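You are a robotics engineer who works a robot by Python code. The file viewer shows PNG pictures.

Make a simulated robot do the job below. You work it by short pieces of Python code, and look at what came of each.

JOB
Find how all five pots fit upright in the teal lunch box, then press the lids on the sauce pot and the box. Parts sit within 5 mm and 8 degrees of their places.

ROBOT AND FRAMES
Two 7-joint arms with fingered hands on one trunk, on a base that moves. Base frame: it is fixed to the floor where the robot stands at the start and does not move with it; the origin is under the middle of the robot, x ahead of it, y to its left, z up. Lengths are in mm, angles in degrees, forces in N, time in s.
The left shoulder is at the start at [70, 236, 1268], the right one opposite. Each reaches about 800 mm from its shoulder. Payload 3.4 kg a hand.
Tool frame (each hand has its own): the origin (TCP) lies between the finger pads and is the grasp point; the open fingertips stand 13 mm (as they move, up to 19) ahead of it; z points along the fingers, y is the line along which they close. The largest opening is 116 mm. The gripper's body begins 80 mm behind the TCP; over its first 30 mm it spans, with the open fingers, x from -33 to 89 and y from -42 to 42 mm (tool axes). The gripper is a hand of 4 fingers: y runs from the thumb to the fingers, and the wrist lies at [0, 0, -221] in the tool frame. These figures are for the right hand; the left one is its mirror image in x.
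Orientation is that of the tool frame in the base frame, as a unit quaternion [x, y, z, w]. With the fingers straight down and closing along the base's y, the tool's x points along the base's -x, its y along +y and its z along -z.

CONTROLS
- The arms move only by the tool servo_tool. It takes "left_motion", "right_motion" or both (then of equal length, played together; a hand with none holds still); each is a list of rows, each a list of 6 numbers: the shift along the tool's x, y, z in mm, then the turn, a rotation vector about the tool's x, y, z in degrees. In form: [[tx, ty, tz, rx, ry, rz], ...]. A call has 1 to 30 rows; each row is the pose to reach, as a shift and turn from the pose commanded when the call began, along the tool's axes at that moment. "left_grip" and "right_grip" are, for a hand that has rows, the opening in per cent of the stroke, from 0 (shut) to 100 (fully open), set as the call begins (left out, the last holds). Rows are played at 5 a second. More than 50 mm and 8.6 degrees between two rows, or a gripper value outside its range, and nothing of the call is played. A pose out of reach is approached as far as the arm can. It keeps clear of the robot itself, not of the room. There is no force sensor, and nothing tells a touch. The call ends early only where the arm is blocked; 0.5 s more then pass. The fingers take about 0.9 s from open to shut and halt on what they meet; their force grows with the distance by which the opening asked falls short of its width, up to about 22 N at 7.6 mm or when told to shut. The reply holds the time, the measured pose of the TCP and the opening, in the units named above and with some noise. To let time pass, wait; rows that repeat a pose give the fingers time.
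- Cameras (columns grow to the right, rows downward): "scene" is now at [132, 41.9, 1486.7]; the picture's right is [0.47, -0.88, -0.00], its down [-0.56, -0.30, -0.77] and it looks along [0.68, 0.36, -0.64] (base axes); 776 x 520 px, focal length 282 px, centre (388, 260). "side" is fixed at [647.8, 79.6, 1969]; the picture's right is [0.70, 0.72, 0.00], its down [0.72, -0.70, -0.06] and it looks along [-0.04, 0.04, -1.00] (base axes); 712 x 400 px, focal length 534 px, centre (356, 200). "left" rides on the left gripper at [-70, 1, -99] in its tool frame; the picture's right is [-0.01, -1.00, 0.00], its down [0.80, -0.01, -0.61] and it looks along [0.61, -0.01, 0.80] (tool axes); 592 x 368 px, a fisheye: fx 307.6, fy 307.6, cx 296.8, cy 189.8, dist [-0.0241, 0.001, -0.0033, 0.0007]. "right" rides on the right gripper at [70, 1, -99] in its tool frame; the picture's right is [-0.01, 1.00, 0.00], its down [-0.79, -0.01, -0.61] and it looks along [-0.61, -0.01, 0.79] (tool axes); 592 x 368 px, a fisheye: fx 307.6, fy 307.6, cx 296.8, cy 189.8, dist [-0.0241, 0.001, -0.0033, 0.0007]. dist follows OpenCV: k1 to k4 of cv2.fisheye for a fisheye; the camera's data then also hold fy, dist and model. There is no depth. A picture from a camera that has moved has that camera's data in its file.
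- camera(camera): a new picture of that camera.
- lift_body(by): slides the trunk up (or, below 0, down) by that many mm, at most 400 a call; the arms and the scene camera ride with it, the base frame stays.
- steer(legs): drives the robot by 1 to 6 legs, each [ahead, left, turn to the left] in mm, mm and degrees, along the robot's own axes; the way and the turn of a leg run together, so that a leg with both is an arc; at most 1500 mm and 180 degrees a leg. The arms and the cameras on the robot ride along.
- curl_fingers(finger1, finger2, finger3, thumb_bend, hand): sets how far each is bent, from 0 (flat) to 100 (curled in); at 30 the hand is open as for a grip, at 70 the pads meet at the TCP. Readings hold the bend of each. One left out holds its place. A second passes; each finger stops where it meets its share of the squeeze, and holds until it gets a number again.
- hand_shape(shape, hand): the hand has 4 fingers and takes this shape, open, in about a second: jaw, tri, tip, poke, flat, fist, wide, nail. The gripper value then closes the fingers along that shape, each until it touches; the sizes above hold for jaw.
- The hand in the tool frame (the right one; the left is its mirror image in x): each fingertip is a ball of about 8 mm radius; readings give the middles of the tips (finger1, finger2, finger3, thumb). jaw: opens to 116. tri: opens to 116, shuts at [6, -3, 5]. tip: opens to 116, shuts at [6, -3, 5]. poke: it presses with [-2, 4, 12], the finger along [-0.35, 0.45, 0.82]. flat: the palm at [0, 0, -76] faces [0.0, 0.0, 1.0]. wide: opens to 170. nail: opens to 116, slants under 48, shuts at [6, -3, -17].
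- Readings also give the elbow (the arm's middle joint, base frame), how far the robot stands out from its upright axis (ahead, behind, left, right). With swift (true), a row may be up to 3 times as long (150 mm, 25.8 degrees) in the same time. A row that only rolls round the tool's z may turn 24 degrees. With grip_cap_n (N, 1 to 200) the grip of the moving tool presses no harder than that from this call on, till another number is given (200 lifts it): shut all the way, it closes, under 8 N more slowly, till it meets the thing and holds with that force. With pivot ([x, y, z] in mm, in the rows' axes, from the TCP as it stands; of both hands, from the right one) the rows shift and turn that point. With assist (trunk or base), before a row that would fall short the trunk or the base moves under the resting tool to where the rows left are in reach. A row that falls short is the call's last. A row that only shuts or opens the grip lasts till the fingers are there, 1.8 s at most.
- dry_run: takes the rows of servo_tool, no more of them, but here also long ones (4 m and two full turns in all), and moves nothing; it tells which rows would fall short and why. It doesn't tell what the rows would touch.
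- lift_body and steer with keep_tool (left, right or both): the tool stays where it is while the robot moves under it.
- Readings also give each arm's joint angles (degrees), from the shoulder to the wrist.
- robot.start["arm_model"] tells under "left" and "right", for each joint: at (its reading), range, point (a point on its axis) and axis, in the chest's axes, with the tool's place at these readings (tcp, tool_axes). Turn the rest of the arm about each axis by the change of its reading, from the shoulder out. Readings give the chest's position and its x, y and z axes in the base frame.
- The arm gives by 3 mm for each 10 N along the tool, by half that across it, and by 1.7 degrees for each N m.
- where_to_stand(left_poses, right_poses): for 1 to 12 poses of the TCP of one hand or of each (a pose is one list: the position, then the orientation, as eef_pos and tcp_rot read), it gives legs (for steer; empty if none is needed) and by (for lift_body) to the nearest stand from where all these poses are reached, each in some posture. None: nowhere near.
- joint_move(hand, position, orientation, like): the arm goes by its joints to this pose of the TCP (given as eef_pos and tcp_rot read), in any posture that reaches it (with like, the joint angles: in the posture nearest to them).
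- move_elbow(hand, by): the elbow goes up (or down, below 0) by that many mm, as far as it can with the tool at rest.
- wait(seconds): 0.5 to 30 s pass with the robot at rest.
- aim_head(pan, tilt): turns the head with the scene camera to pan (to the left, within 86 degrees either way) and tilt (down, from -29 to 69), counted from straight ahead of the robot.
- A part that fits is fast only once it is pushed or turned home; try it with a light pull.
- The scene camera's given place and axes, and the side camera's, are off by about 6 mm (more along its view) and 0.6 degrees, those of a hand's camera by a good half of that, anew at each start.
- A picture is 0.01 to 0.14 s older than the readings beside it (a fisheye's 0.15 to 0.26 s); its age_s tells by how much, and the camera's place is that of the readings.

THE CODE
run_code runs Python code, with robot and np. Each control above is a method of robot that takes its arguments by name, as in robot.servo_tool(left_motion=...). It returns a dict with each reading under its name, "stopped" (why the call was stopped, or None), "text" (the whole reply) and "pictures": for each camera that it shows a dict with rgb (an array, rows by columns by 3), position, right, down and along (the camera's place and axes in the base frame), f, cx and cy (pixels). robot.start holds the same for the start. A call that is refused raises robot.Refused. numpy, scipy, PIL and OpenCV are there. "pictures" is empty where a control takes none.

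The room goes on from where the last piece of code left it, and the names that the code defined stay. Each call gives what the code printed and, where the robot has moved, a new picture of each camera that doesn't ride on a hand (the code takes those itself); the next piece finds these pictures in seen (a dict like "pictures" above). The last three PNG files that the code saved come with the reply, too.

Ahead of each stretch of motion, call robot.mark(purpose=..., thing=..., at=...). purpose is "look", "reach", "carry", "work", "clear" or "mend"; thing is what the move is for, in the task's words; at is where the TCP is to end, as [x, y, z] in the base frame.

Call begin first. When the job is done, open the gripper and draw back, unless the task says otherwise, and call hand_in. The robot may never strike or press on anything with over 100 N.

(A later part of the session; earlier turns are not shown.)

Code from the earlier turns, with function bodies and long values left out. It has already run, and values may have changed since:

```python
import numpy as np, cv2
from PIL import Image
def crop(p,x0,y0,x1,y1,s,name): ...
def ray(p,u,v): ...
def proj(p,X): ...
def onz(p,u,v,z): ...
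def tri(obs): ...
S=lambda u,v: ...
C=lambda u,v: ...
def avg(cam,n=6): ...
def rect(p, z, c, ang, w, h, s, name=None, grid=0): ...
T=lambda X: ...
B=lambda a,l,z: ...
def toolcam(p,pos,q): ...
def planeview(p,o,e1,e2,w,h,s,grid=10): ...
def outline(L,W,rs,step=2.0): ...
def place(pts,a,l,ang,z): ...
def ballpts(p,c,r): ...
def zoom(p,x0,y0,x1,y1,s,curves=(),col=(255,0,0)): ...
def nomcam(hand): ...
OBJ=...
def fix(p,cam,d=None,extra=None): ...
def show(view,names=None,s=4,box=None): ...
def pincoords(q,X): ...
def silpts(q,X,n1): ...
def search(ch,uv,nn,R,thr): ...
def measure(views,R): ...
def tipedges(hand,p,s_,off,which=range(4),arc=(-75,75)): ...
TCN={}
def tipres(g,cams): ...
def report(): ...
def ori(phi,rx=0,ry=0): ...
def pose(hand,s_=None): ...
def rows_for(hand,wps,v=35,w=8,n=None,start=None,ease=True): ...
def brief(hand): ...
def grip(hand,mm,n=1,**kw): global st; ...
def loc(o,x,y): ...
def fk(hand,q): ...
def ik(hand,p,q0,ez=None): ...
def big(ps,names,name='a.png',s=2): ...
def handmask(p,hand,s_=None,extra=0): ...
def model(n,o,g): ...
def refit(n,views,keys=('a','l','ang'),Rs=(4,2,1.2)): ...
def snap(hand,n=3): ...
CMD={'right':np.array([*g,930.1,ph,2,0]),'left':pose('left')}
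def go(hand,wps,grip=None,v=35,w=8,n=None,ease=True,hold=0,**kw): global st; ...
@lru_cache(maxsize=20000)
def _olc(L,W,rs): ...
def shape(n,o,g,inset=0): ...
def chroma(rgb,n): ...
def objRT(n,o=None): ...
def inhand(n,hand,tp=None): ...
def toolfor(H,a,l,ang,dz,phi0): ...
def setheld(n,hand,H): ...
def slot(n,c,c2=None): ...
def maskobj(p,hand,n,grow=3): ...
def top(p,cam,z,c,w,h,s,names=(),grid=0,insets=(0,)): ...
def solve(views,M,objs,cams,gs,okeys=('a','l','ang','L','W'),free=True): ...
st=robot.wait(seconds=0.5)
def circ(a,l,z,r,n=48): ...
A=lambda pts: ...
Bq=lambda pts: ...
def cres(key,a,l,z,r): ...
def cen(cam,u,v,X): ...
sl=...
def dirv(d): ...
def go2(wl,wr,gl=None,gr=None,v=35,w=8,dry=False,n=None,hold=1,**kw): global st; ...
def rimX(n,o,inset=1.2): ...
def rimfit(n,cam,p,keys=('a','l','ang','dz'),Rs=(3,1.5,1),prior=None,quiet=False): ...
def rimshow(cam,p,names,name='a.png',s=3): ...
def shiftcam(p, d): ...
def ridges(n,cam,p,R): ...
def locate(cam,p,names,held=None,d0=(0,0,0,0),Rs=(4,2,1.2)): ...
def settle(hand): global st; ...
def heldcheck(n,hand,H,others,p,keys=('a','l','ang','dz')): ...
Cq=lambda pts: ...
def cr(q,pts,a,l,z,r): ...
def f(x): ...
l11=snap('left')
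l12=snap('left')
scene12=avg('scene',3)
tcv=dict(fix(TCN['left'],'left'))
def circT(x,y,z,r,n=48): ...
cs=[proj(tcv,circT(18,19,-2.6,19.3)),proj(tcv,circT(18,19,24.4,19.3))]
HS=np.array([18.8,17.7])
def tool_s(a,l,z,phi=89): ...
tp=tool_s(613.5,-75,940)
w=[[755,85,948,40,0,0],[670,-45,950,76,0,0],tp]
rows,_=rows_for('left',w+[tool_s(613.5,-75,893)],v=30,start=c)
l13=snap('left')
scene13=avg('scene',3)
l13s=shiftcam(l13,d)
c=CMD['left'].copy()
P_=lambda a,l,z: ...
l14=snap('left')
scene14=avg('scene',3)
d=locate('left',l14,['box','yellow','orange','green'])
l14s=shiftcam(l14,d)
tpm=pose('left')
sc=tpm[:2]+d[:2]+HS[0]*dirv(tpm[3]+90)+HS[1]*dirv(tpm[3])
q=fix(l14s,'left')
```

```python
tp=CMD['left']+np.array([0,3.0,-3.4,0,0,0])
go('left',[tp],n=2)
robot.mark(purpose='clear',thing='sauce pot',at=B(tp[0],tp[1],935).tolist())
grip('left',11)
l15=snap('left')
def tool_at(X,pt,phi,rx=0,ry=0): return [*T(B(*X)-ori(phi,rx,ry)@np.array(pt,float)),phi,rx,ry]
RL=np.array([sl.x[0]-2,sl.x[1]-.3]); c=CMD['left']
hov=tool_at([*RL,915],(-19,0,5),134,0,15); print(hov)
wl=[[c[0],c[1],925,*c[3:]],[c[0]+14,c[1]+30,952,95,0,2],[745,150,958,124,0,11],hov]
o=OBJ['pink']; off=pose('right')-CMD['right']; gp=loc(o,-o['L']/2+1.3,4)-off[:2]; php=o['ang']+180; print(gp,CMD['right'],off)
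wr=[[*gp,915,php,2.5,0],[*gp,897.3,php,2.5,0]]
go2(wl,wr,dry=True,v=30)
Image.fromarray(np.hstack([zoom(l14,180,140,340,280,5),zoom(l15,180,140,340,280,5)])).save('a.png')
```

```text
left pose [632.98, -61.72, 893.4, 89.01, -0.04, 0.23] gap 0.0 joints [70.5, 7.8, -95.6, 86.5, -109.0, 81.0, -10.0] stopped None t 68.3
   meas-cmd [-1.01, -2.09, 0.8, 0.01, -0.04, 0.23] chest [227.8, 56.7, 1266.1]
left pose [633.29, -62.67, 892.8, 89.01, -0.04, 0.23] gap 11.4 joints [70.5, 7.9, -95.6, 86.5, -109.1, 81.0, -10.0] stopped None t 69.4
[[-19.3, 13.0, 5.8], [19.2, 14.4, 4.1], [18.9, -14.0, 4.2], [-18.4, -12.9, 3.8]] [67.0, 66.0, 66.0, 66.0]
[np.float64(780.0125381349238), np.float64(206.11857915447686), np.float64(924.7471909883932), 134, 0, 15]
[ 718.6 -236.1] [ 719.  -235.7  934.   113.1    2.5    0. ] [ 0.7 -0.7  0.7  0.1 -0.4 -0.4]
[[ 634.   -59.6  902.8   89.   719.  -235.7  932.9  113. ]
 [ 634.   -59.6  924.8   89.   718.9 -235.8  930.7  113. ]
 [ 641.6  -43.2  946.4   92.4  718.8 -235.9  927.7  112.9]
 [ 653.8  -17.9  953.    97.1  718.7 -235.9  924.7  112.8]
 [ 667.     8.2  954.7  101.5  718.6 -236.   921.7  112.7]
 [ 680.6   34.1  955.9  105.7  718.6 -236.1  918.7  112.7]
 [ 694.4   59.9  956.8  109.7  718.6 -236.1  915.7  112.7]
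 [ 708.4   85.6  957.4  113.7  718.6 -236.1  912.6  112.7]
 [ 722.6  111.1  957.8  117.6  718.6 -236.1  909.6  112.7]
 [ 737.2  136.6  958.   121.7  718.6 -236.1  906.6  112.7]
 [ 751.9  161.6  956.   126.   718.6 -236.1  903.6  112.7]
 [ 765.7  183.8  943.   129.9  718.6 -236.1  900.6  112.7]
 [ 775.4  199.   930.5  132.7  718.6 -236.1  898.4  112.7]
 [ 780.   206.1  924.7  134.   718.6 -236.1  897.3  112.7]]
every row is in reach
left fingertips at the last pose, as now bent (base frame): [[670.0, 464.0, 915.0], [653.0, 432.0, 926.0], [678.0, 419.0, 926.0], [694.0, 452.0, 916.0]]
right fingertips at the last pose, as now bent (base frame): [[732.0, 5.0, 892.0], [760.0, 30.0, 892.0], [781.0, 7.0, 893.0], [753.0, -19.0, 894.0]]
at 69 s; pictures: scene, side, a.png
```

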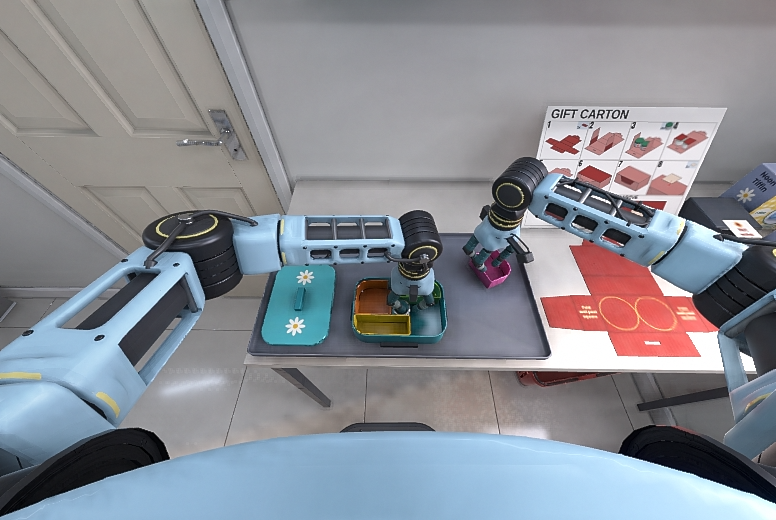

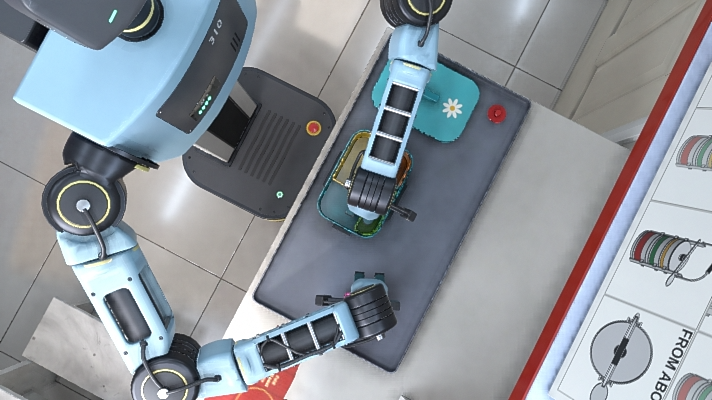

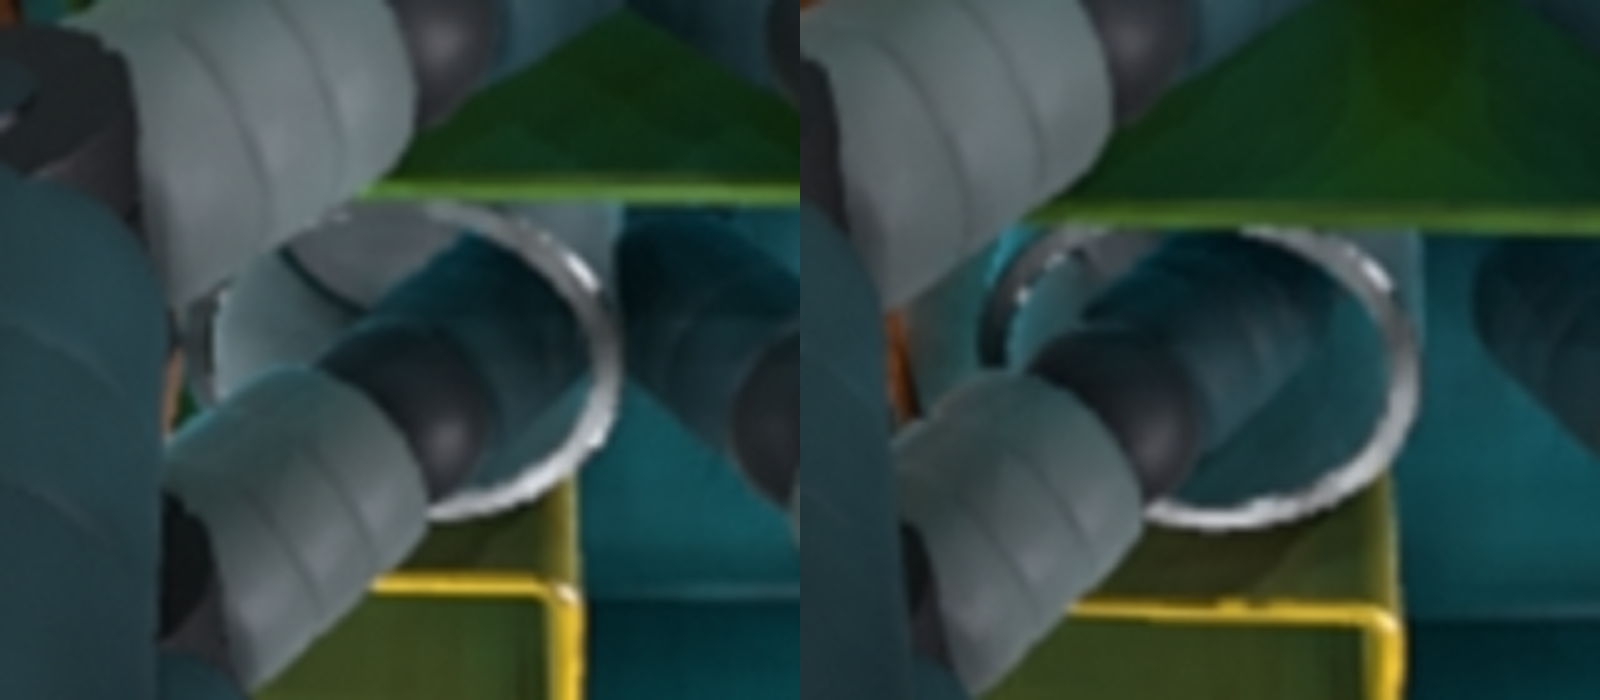

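```python
robot.mark(purpose='reach',thing='pink pot',at=B(*gp,897).tolist())
wr=[[*gp,915,php,2.5,0],[*gp,896.8,php,2.5,0]]
go2(wl,wr,v=30,hold=0)
grip('right',0,grip_cap_n=20)
r20=snap('right'); l16=snap('left'); side12=avg('side',4); scene15=avg('scene',3)
rimfit('pink','right',r20); HP=inhand('pink','right'); print(HP[1])
rimshow('right',r20,['pink'],s=2)
Image.fromarray(top(side12,'side',899,(616,-40),220,160,7,['yellow','orange','green'])).save('b.png')
Image.fromarray(zoom(l16,0,0,592,368,3)).save('c.png')
```

```text
left pose [779.18, 204.98, 924.4, 134.0, -0.07, 15.16] gap 11.4 joints [71.7, 32.5, -81.1, 57.2, -88.3, 86.4, -23.3] stopped None t 72.8
   meas-cmd [-0.83, -1.14, -0.35, 0.0, -0.07, 0.16]
right pose [719.09, -235.67, 898.1, 112.51, 2.08, -0.32] gap 16.5 joints [62.0, 46.2, -79.0, 93.9, 67.9, -82.3, -64.8] stopped None t 72.8
   meas-cmd [0.54, 0.41, 1.3, -0.14, -0.42, -0.32]
right pose [719.0, -235.64, 898.0, 112.51, 2.08, -0.32] gap 1.3 joints [62.0, 46.2, -79.0, 93.9, 68.0, -82.3, -64.8] stopped None t 74.3
[[19.5, 6.2, 3.2], [-18.8, 5.7, 3.6], [-19.2, -6.2, 3.7], [19.4, -7.5, 3.0]] [71.0, 71.0, 71.0, 69.0]
pink {'a': 728.01, 'l': -269.68, 'ang': -66.4, 'L': 69.42, 'W': 84.61, 'k': 3.0, 'dz': 1.04} 60 mad 0.17
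[  4.7 -35.   -1.2]
at 74 s; pictures: scene, side, a.png, b.png, c.png
```

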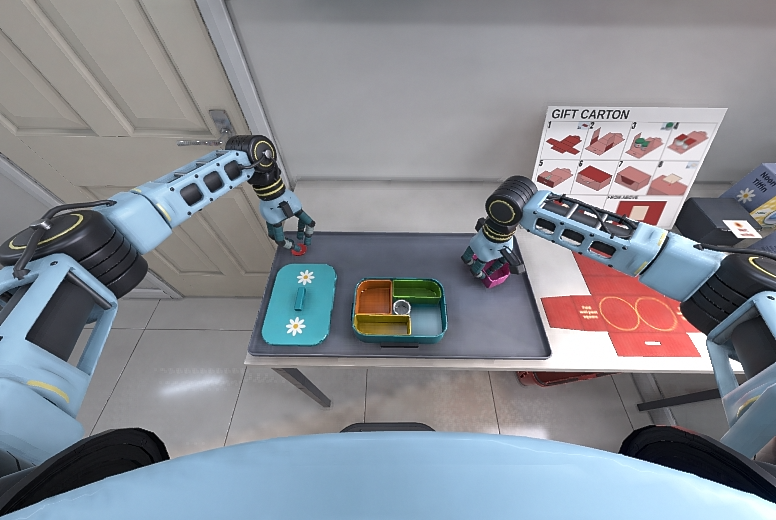

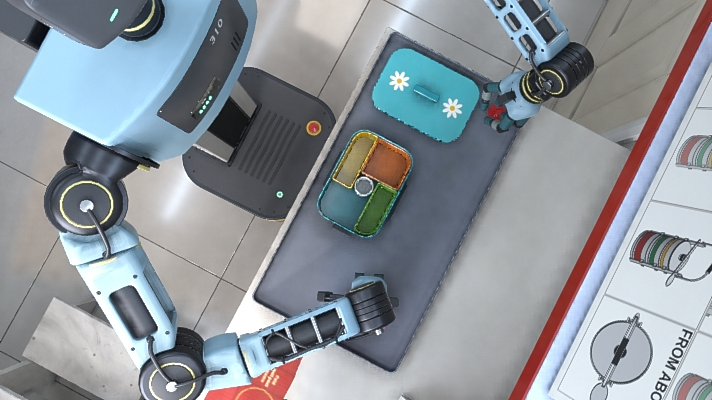

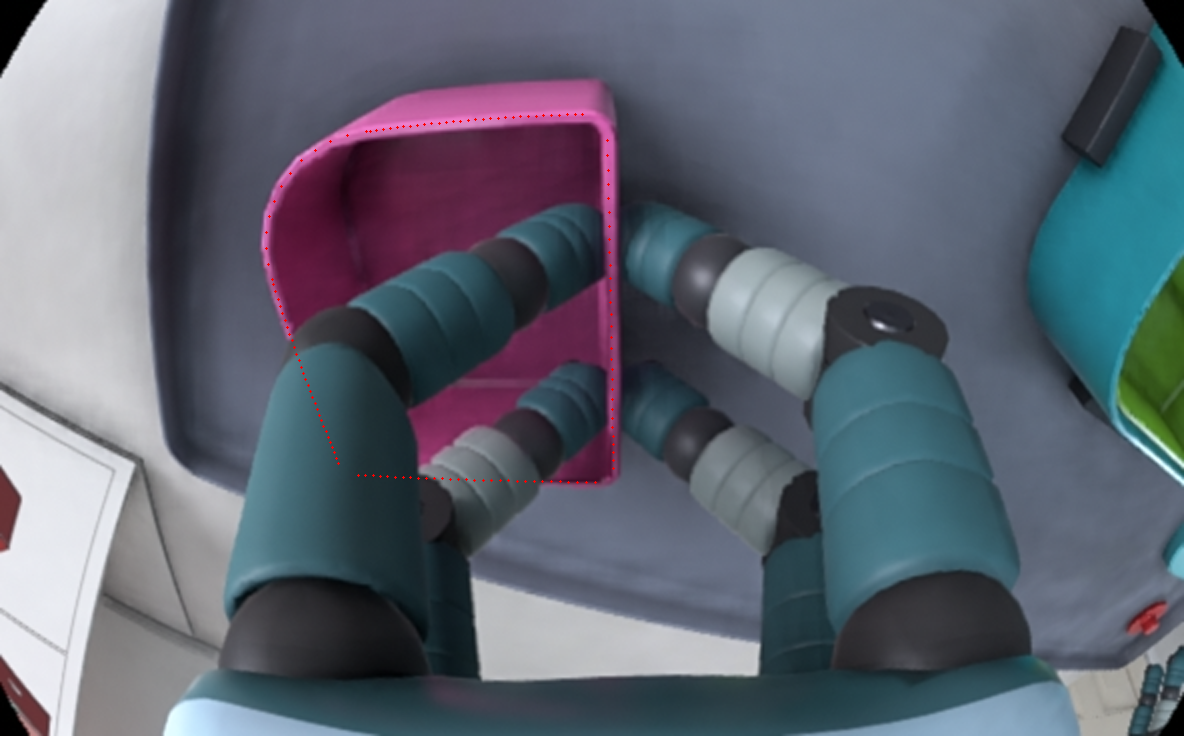

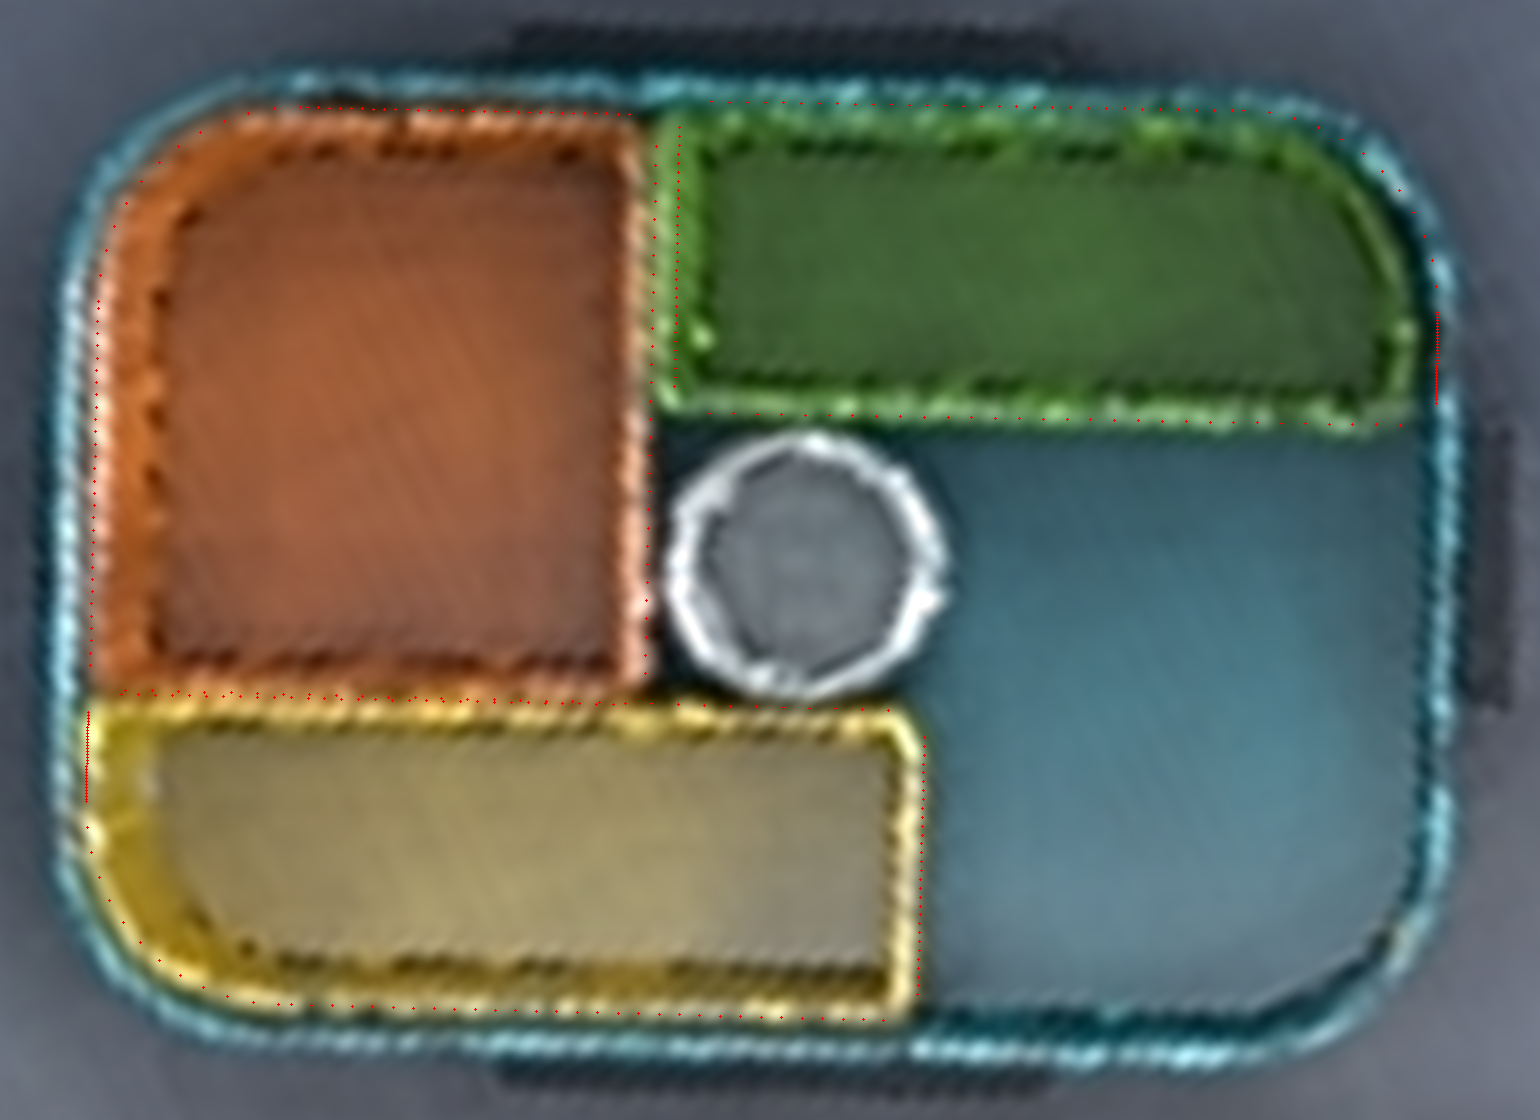

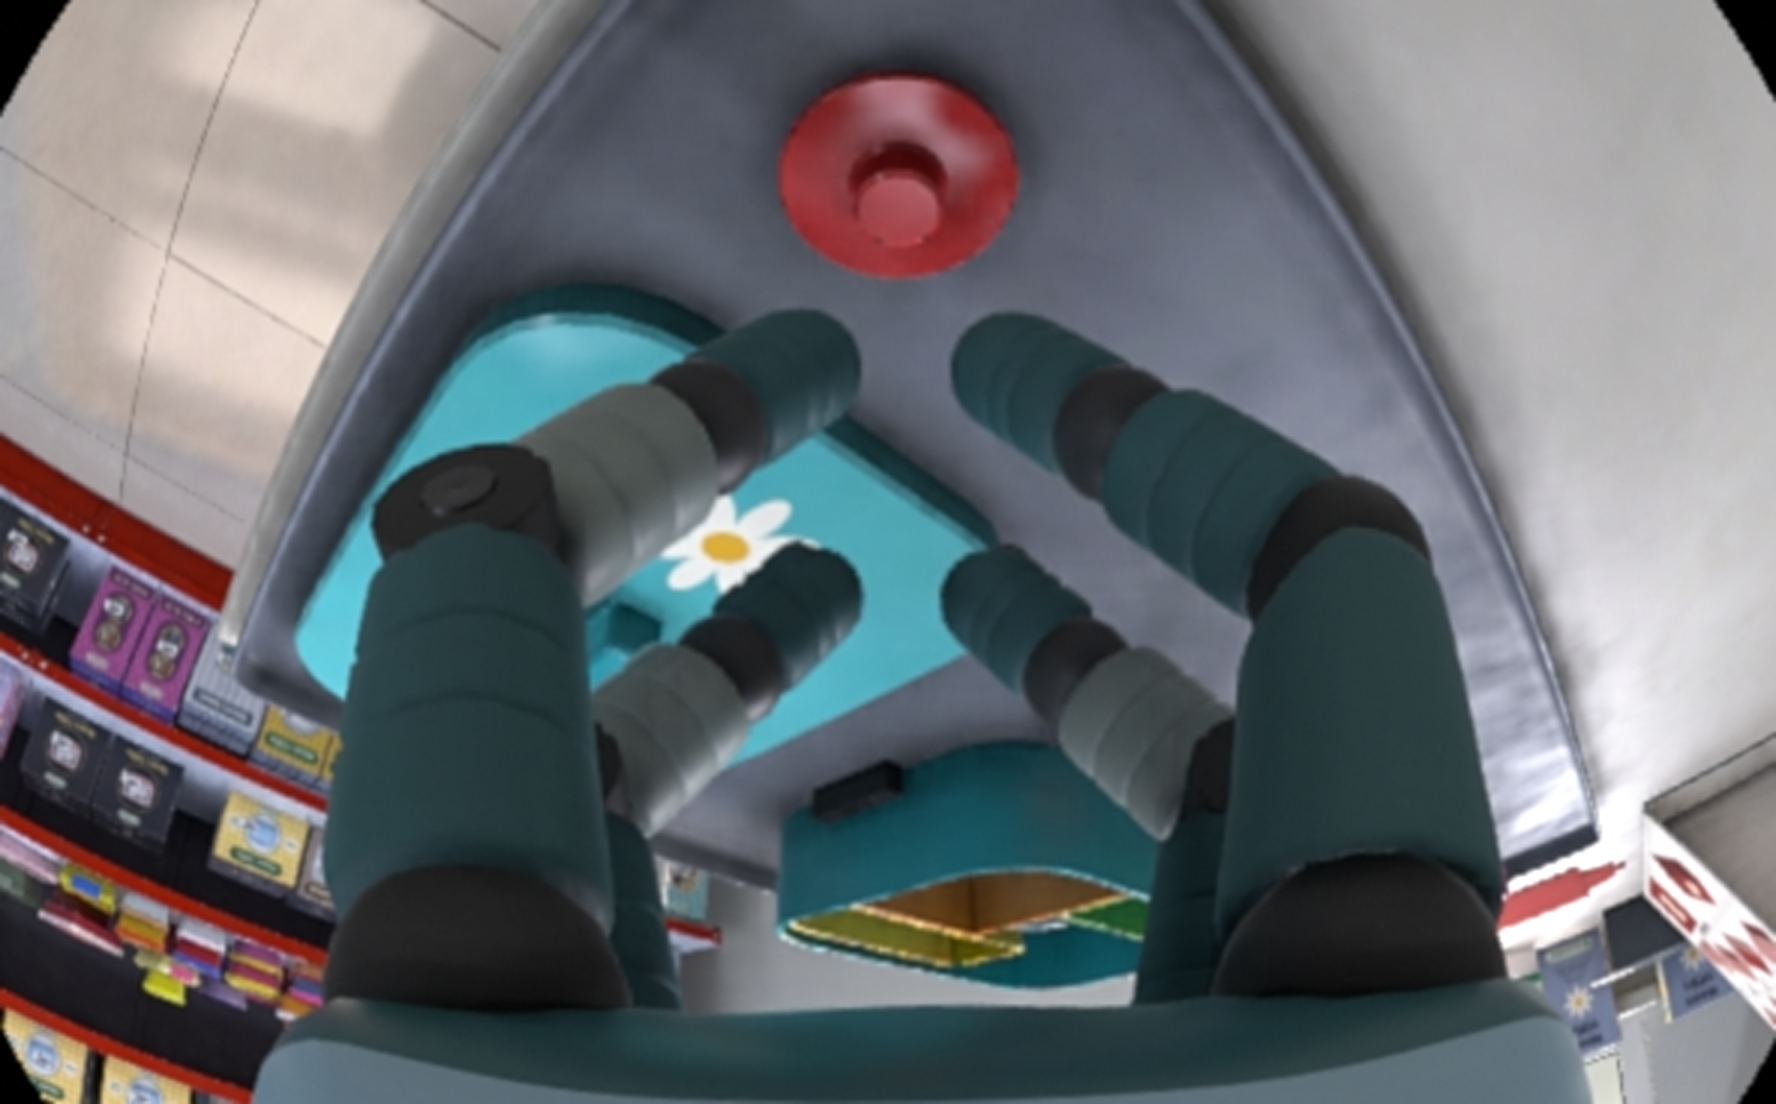

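```python
OBJ['green']['l']=-78.4
robot.mark(purpose='carry',thing='pink pot',at=B(595,-67,906).tolist())
c=CMD['right'].copy()
tp=toolfor(HP,591.3,-100.2,OBJ['box']['ang'],51,89); tp[4]+=1.5; print(tp)
w1=c+np.array([-3,3,42,0,.5,0]); w2=(c+tp)/2; w2[2]=953
go('right',[w1,w2,tp],v=28,hold=3)
r21=snap('right'); scene16=avg('scene',3)
HP,r21s=heldcheck('pink','right',HP,['box','yellow','orange','green'],r21,keys=('a','l','ang','dz','rx','ry')); print(HP[1])
rimshow('right',r21s,['green','box','orange','yellow','pink'])
Image.fromarray(show(('scene',scene16,['box','pink']),s=12)).save('b.png')
```

```text
[597.2 -65.5 948.   88.    3.6  -0.3]
right pose [597.08, -63.35, 948.9, 87.74, 3.42, -0.44] gap 1.9 joints [61.6, 26.3, -80.2, 112.8, 64.4, -99.7, -5.0] stopped None t 77.2
   meas-cmd [-0.17, 2.13, 0.94, -0.22, -0.16, -0.11] chest [226.9, 58.1, 1269.7]
camera offset [0.19, -1.65, 0.47, -0.27] 193 mad 0.29
pink {'a': 592.68, 'l': -98.16, 'ang': -91.67, 'L': 69.42, 'W': 84.61, 'k': 3.0, 'dz': 53.97, 'rx': -0.3, 'ry': -0.88} 63 mad 0.16
[  3.  -33.6  -2.1]
at 77 s; pictures: scene, side, a.png, b.png
```

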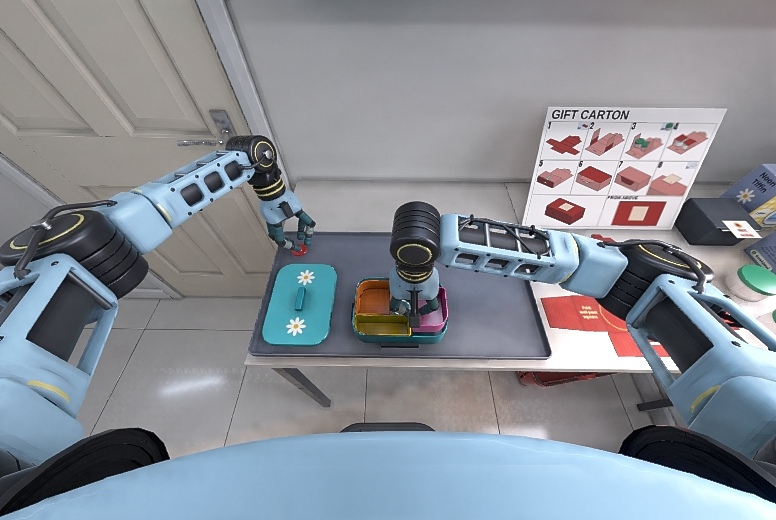

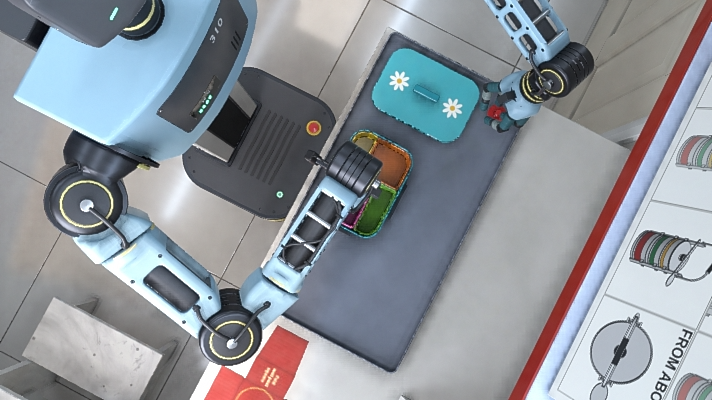

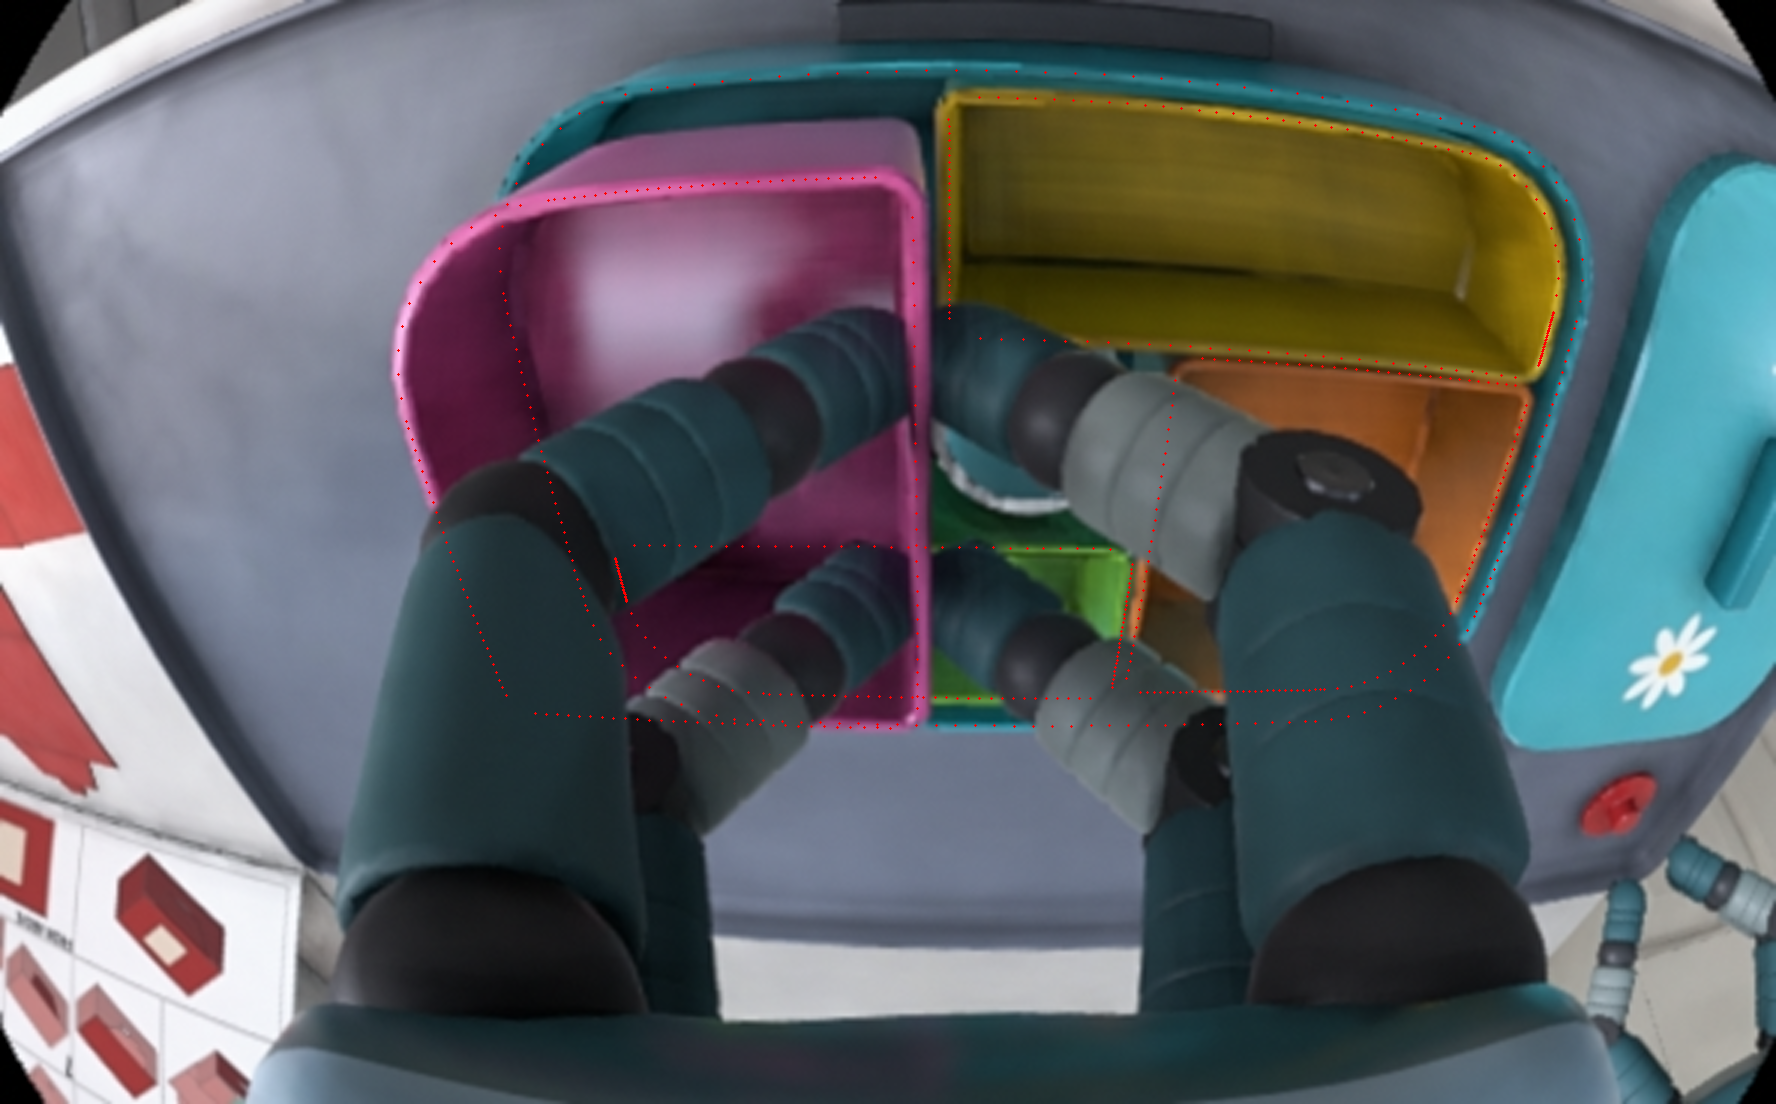

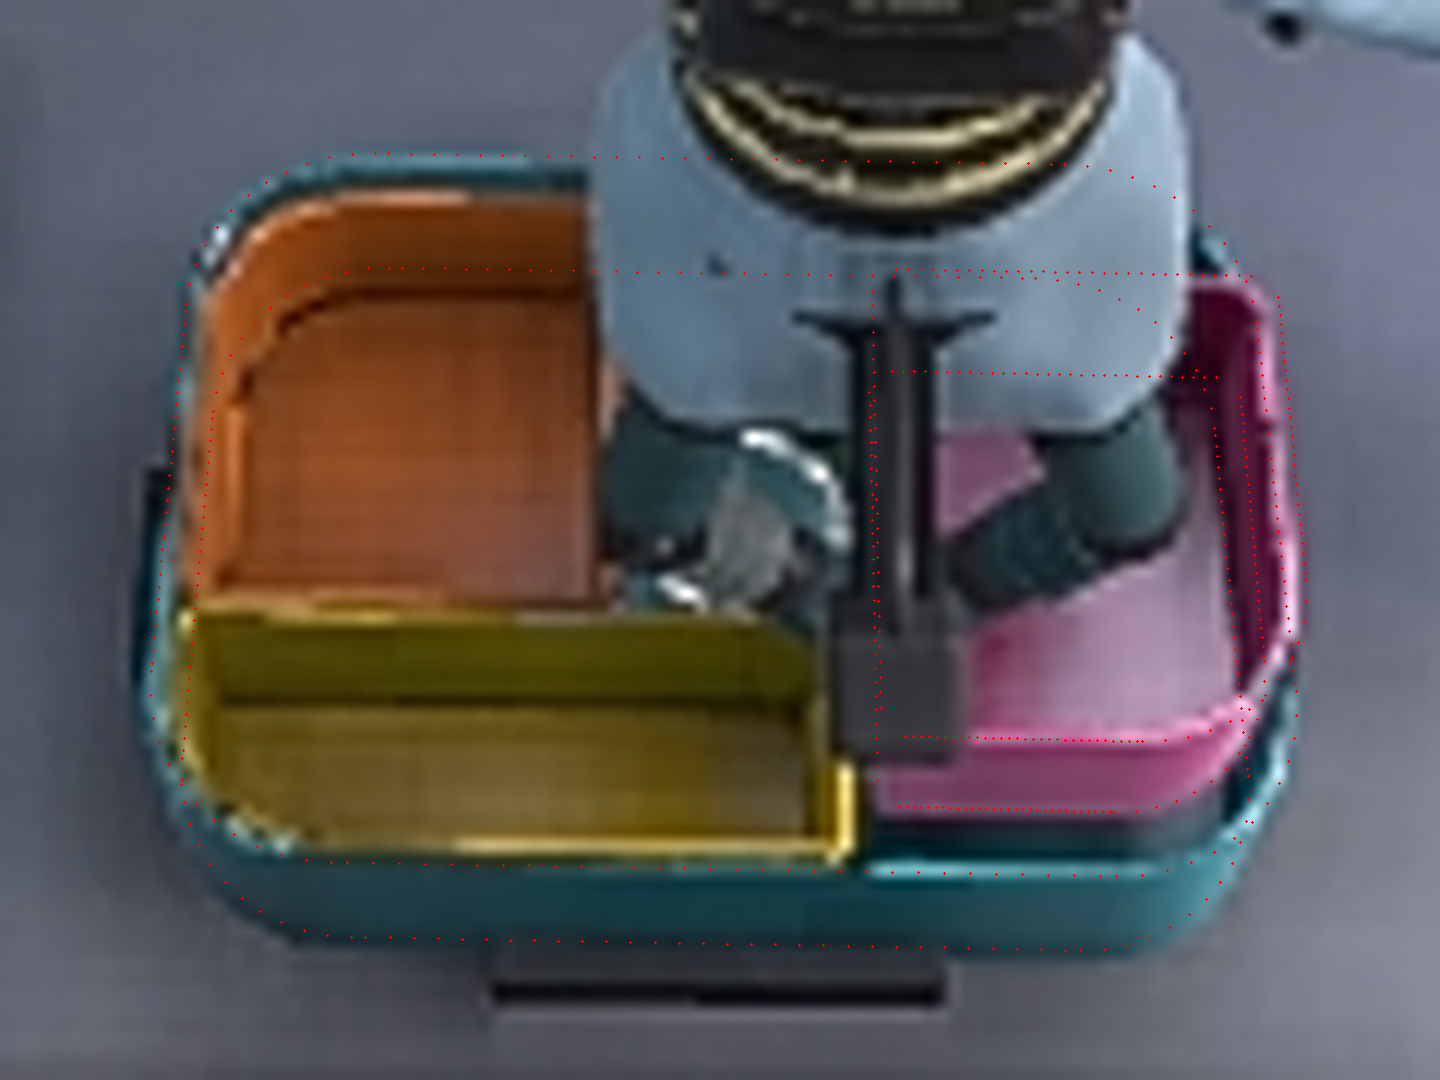

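```python
tp=CMD['right']+np.array([-1.0,-1.9,-35,0.7,-0.7,0]); t1=tp.copy(); t1[2]=CMD['right'][2]-6
go('right',[t1,tp],v=9,hold=3)
r22=snap('right'); scene17=avg('scene',3)
HP,r22s=heldcheck('pink','right',HP,['box','yellow','orange','green'],r22,keys=('a','l','ang','dz','rx','ry')); print(HP[1],st['right_bend'],st['right_fingertips'])
rimshow('right',r22s,['green','box','orange','yellow','pink'])
Image.fromarray(show(('scene',scene17,['box']),s=12)).save('b.png')
```

```text
right pose [596.53, -65.91, 920.1, 88.42, 2.58, -0.19] gap 2.0 joints [58.8, 27.5, -82.4, 111.2, 61.0, -95.4, -7.3] stopped None t 79.3
   meas-cmd [0.29, 1.47, 7.14, -0.24, -0.3, 0.13] chest [226.0, 59.9, 1266.6]
camera offset [0.63, -0.09, -1.48, 0.25] 175 mad 0.43
pink {'a': 593.19, 'l': -101.23, 'ang': -89.48, 'L': 69.42, 'W': 84.61, 'k': 3.0, 'dz': 19.92, 'rx': -0.66, 'ry': 0.13} 64 mad 0.2
[  3.3 -35.2   0.9] [72.0, 71.0, 71.0, 69.0] [[18.7, 4.8, 2.8], [-18.8, 5.7, 3.6], [-19.2, -6.2, 3.7], [17.0, -7.8, 3.0]]
at 79 s; pictures: scene, side, a.png, b.png
```

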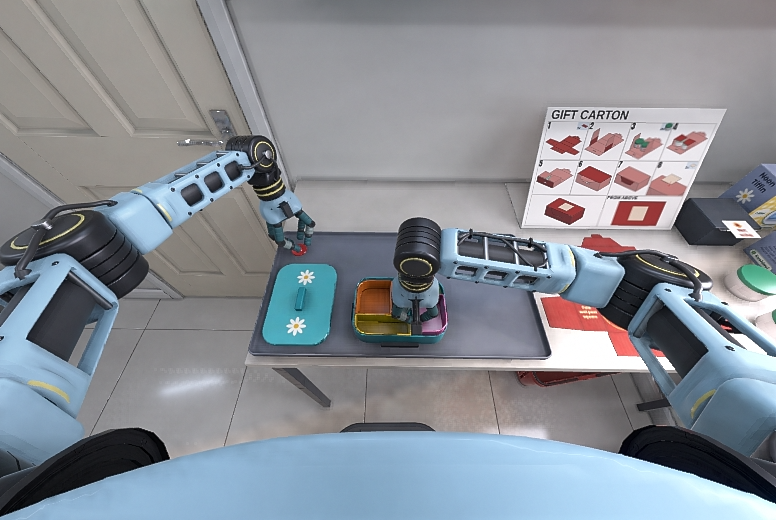

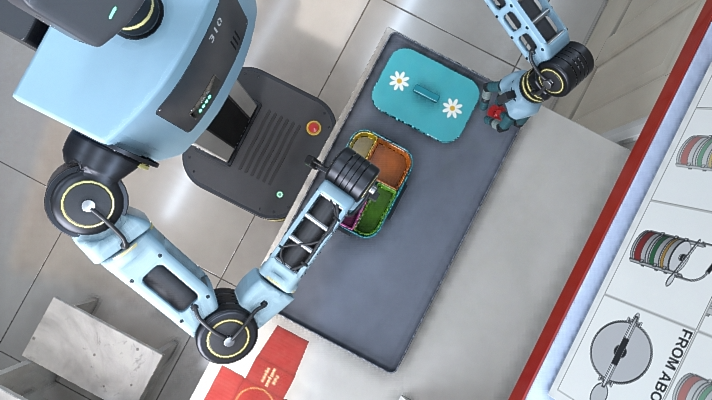

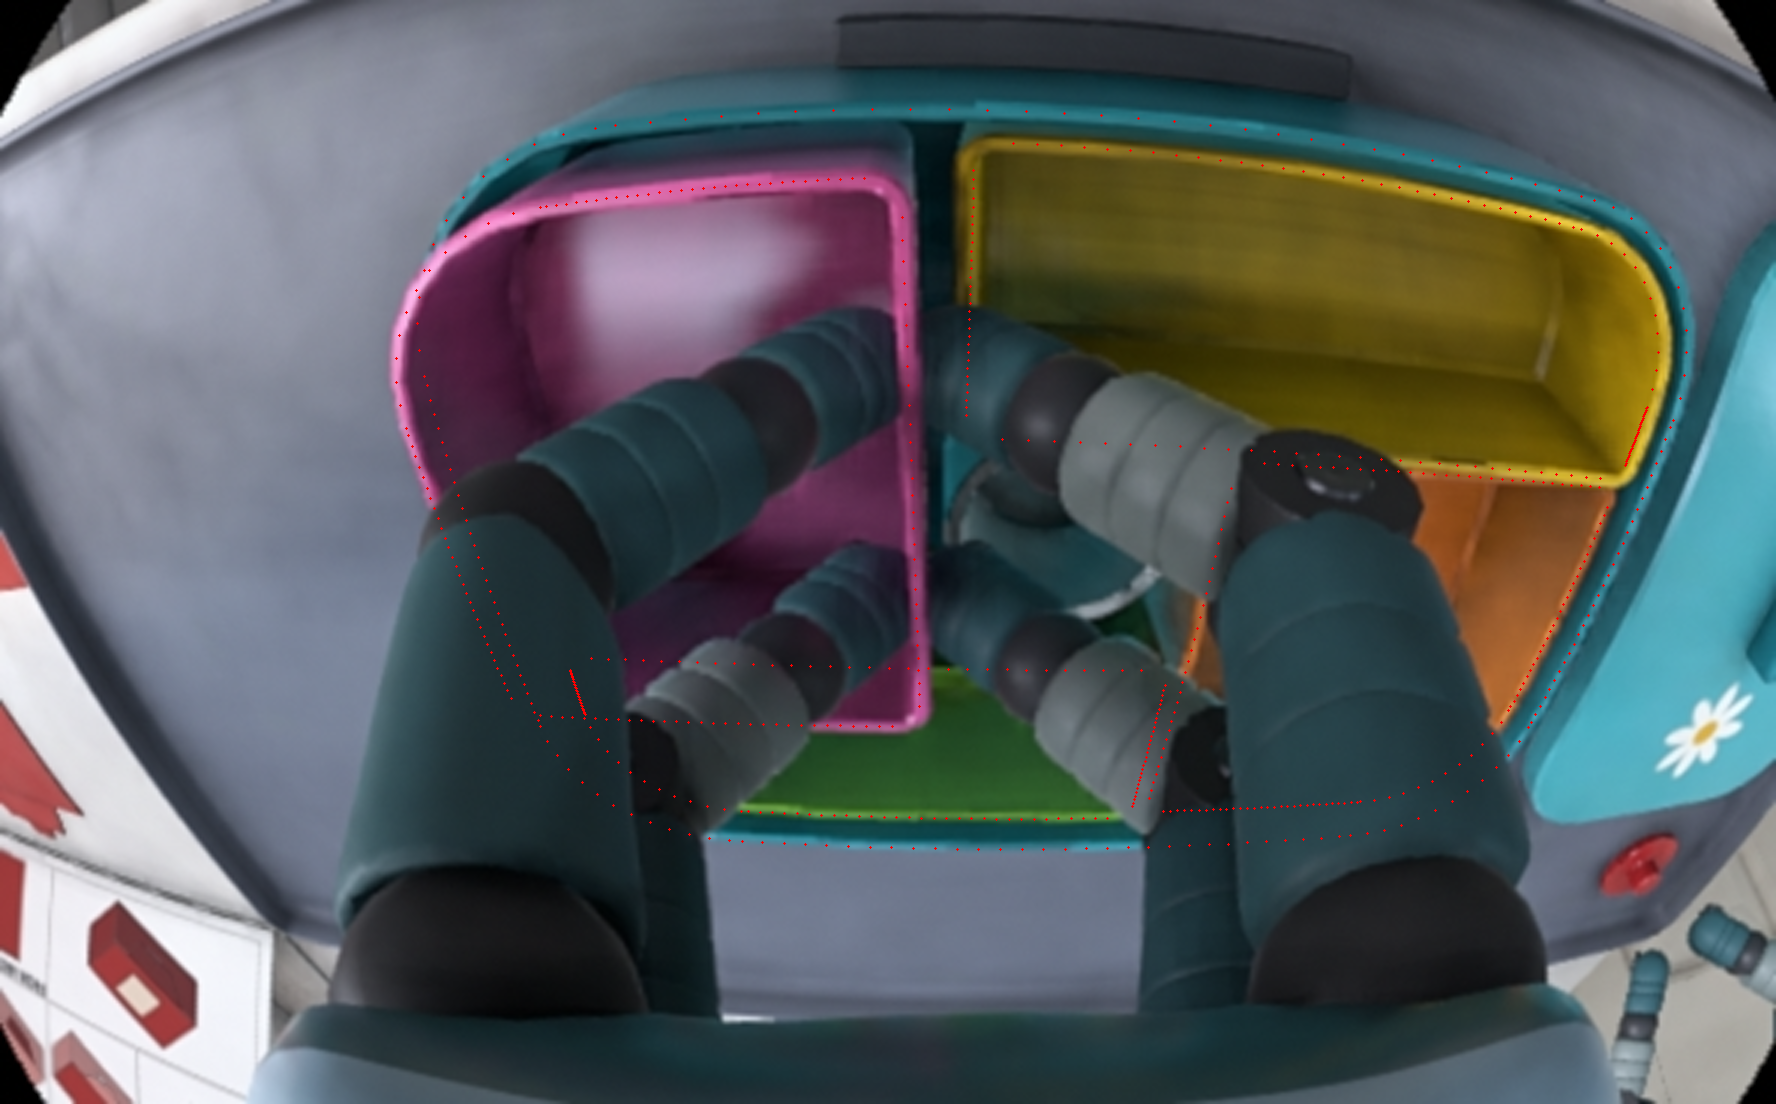

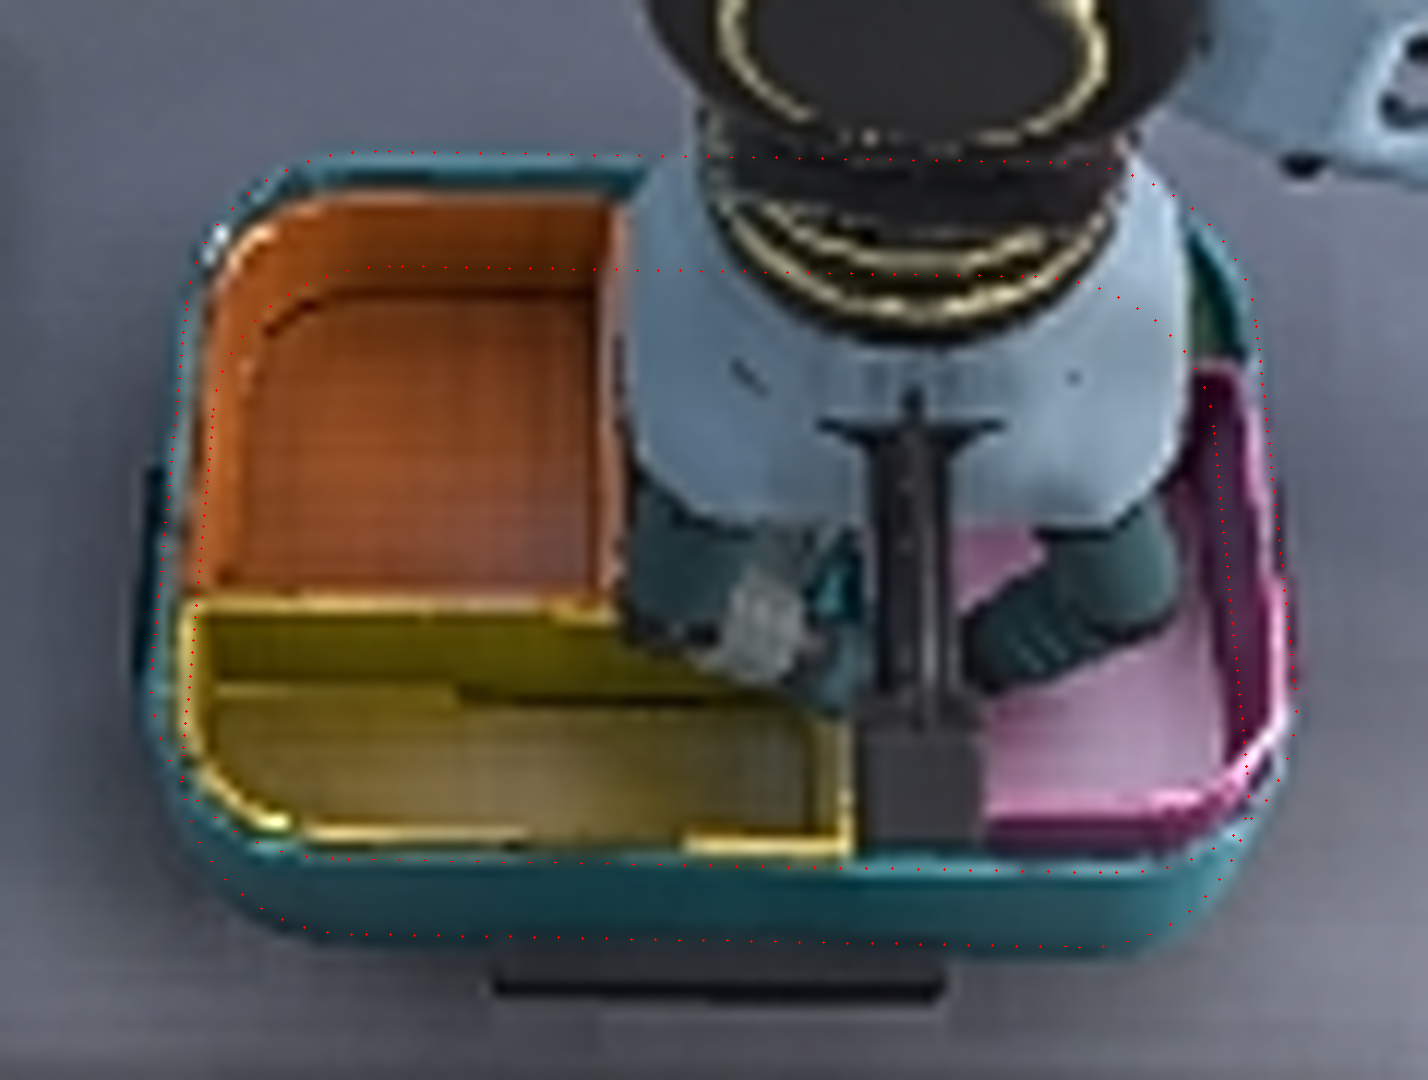

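```python
robot.mark(purpose='mend',thing='fingertip on the yellow pot',at=B(596,-67,920).tolist())
tp=CMD['right']+np.array([-0.8,0.5,7.5,0,0,0])
go('right',[tp],n=2)
robot.mark(purpose='carry',thing='pink pot',at=B(596,-67,912).tolist())
st=robot.curl_fingers(finger1=60,thumb_bend=60,finger2=78,finger3=78,hand='right'); brief('right'); print(st['right_bend'],st['right_fingertips'])
r23=snap('right'); scene18=avg('scene',3)
HP,r23s=heldcheck('pink','right',HP,['box','yellow','orange','green'],r23,keys=('a','l','ang','dz','rx','ry')); print(HP[1])
rimshow('right',r23s,['green','box','orange','yellow','pink'])
Image.fromarray(show(('scene',scene18,['box']),s=12)).save('b.png')
```

```text
right pose [595.71, -67.74, 921.9, 88.42, 2.74, -0.52] gap 1.5 joints [59.1, 27.5, -82.2, 111.9, 61.1, -96.0, -6.8] stopped None t 80.2
   meas-cmd [0.26, -0.86, 1.44, -0.24, -0.14, -0.19] chest [227.3, 58.4, 1265.9]
right pose [595.93, -67.71, 922.0, 88.42, 2.74, -0.52] gap 25.9 joints [59.1, 27.5, -82.2, 111.9, 61.1, -96.0, -6.8] stopped None t 81.2
[62.0, 70.0, 69.0, 59.0] [[19.2, 19.0, 4.7], [-18.2, 8.3, 4.0], [-19.1, -9.2, 4.2], [18.3, -21.3, 3.2]]
camera offset [0.58, -0.91, -0.32, -0.29] 231 mad 0.38
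pink {'a': 584.61, 'l': -101.58, 'ang': -92.86, 'L': 69.42, 'W': 84.61, 'k': 3.0, 'dz': 37.34, 'rx': -5.86, 'ry': -6.21} 41 mad 0.23
[ 10.4 -34.2 -12.8]
at 81 s; pictures: scene, side, a.png, b.png
```

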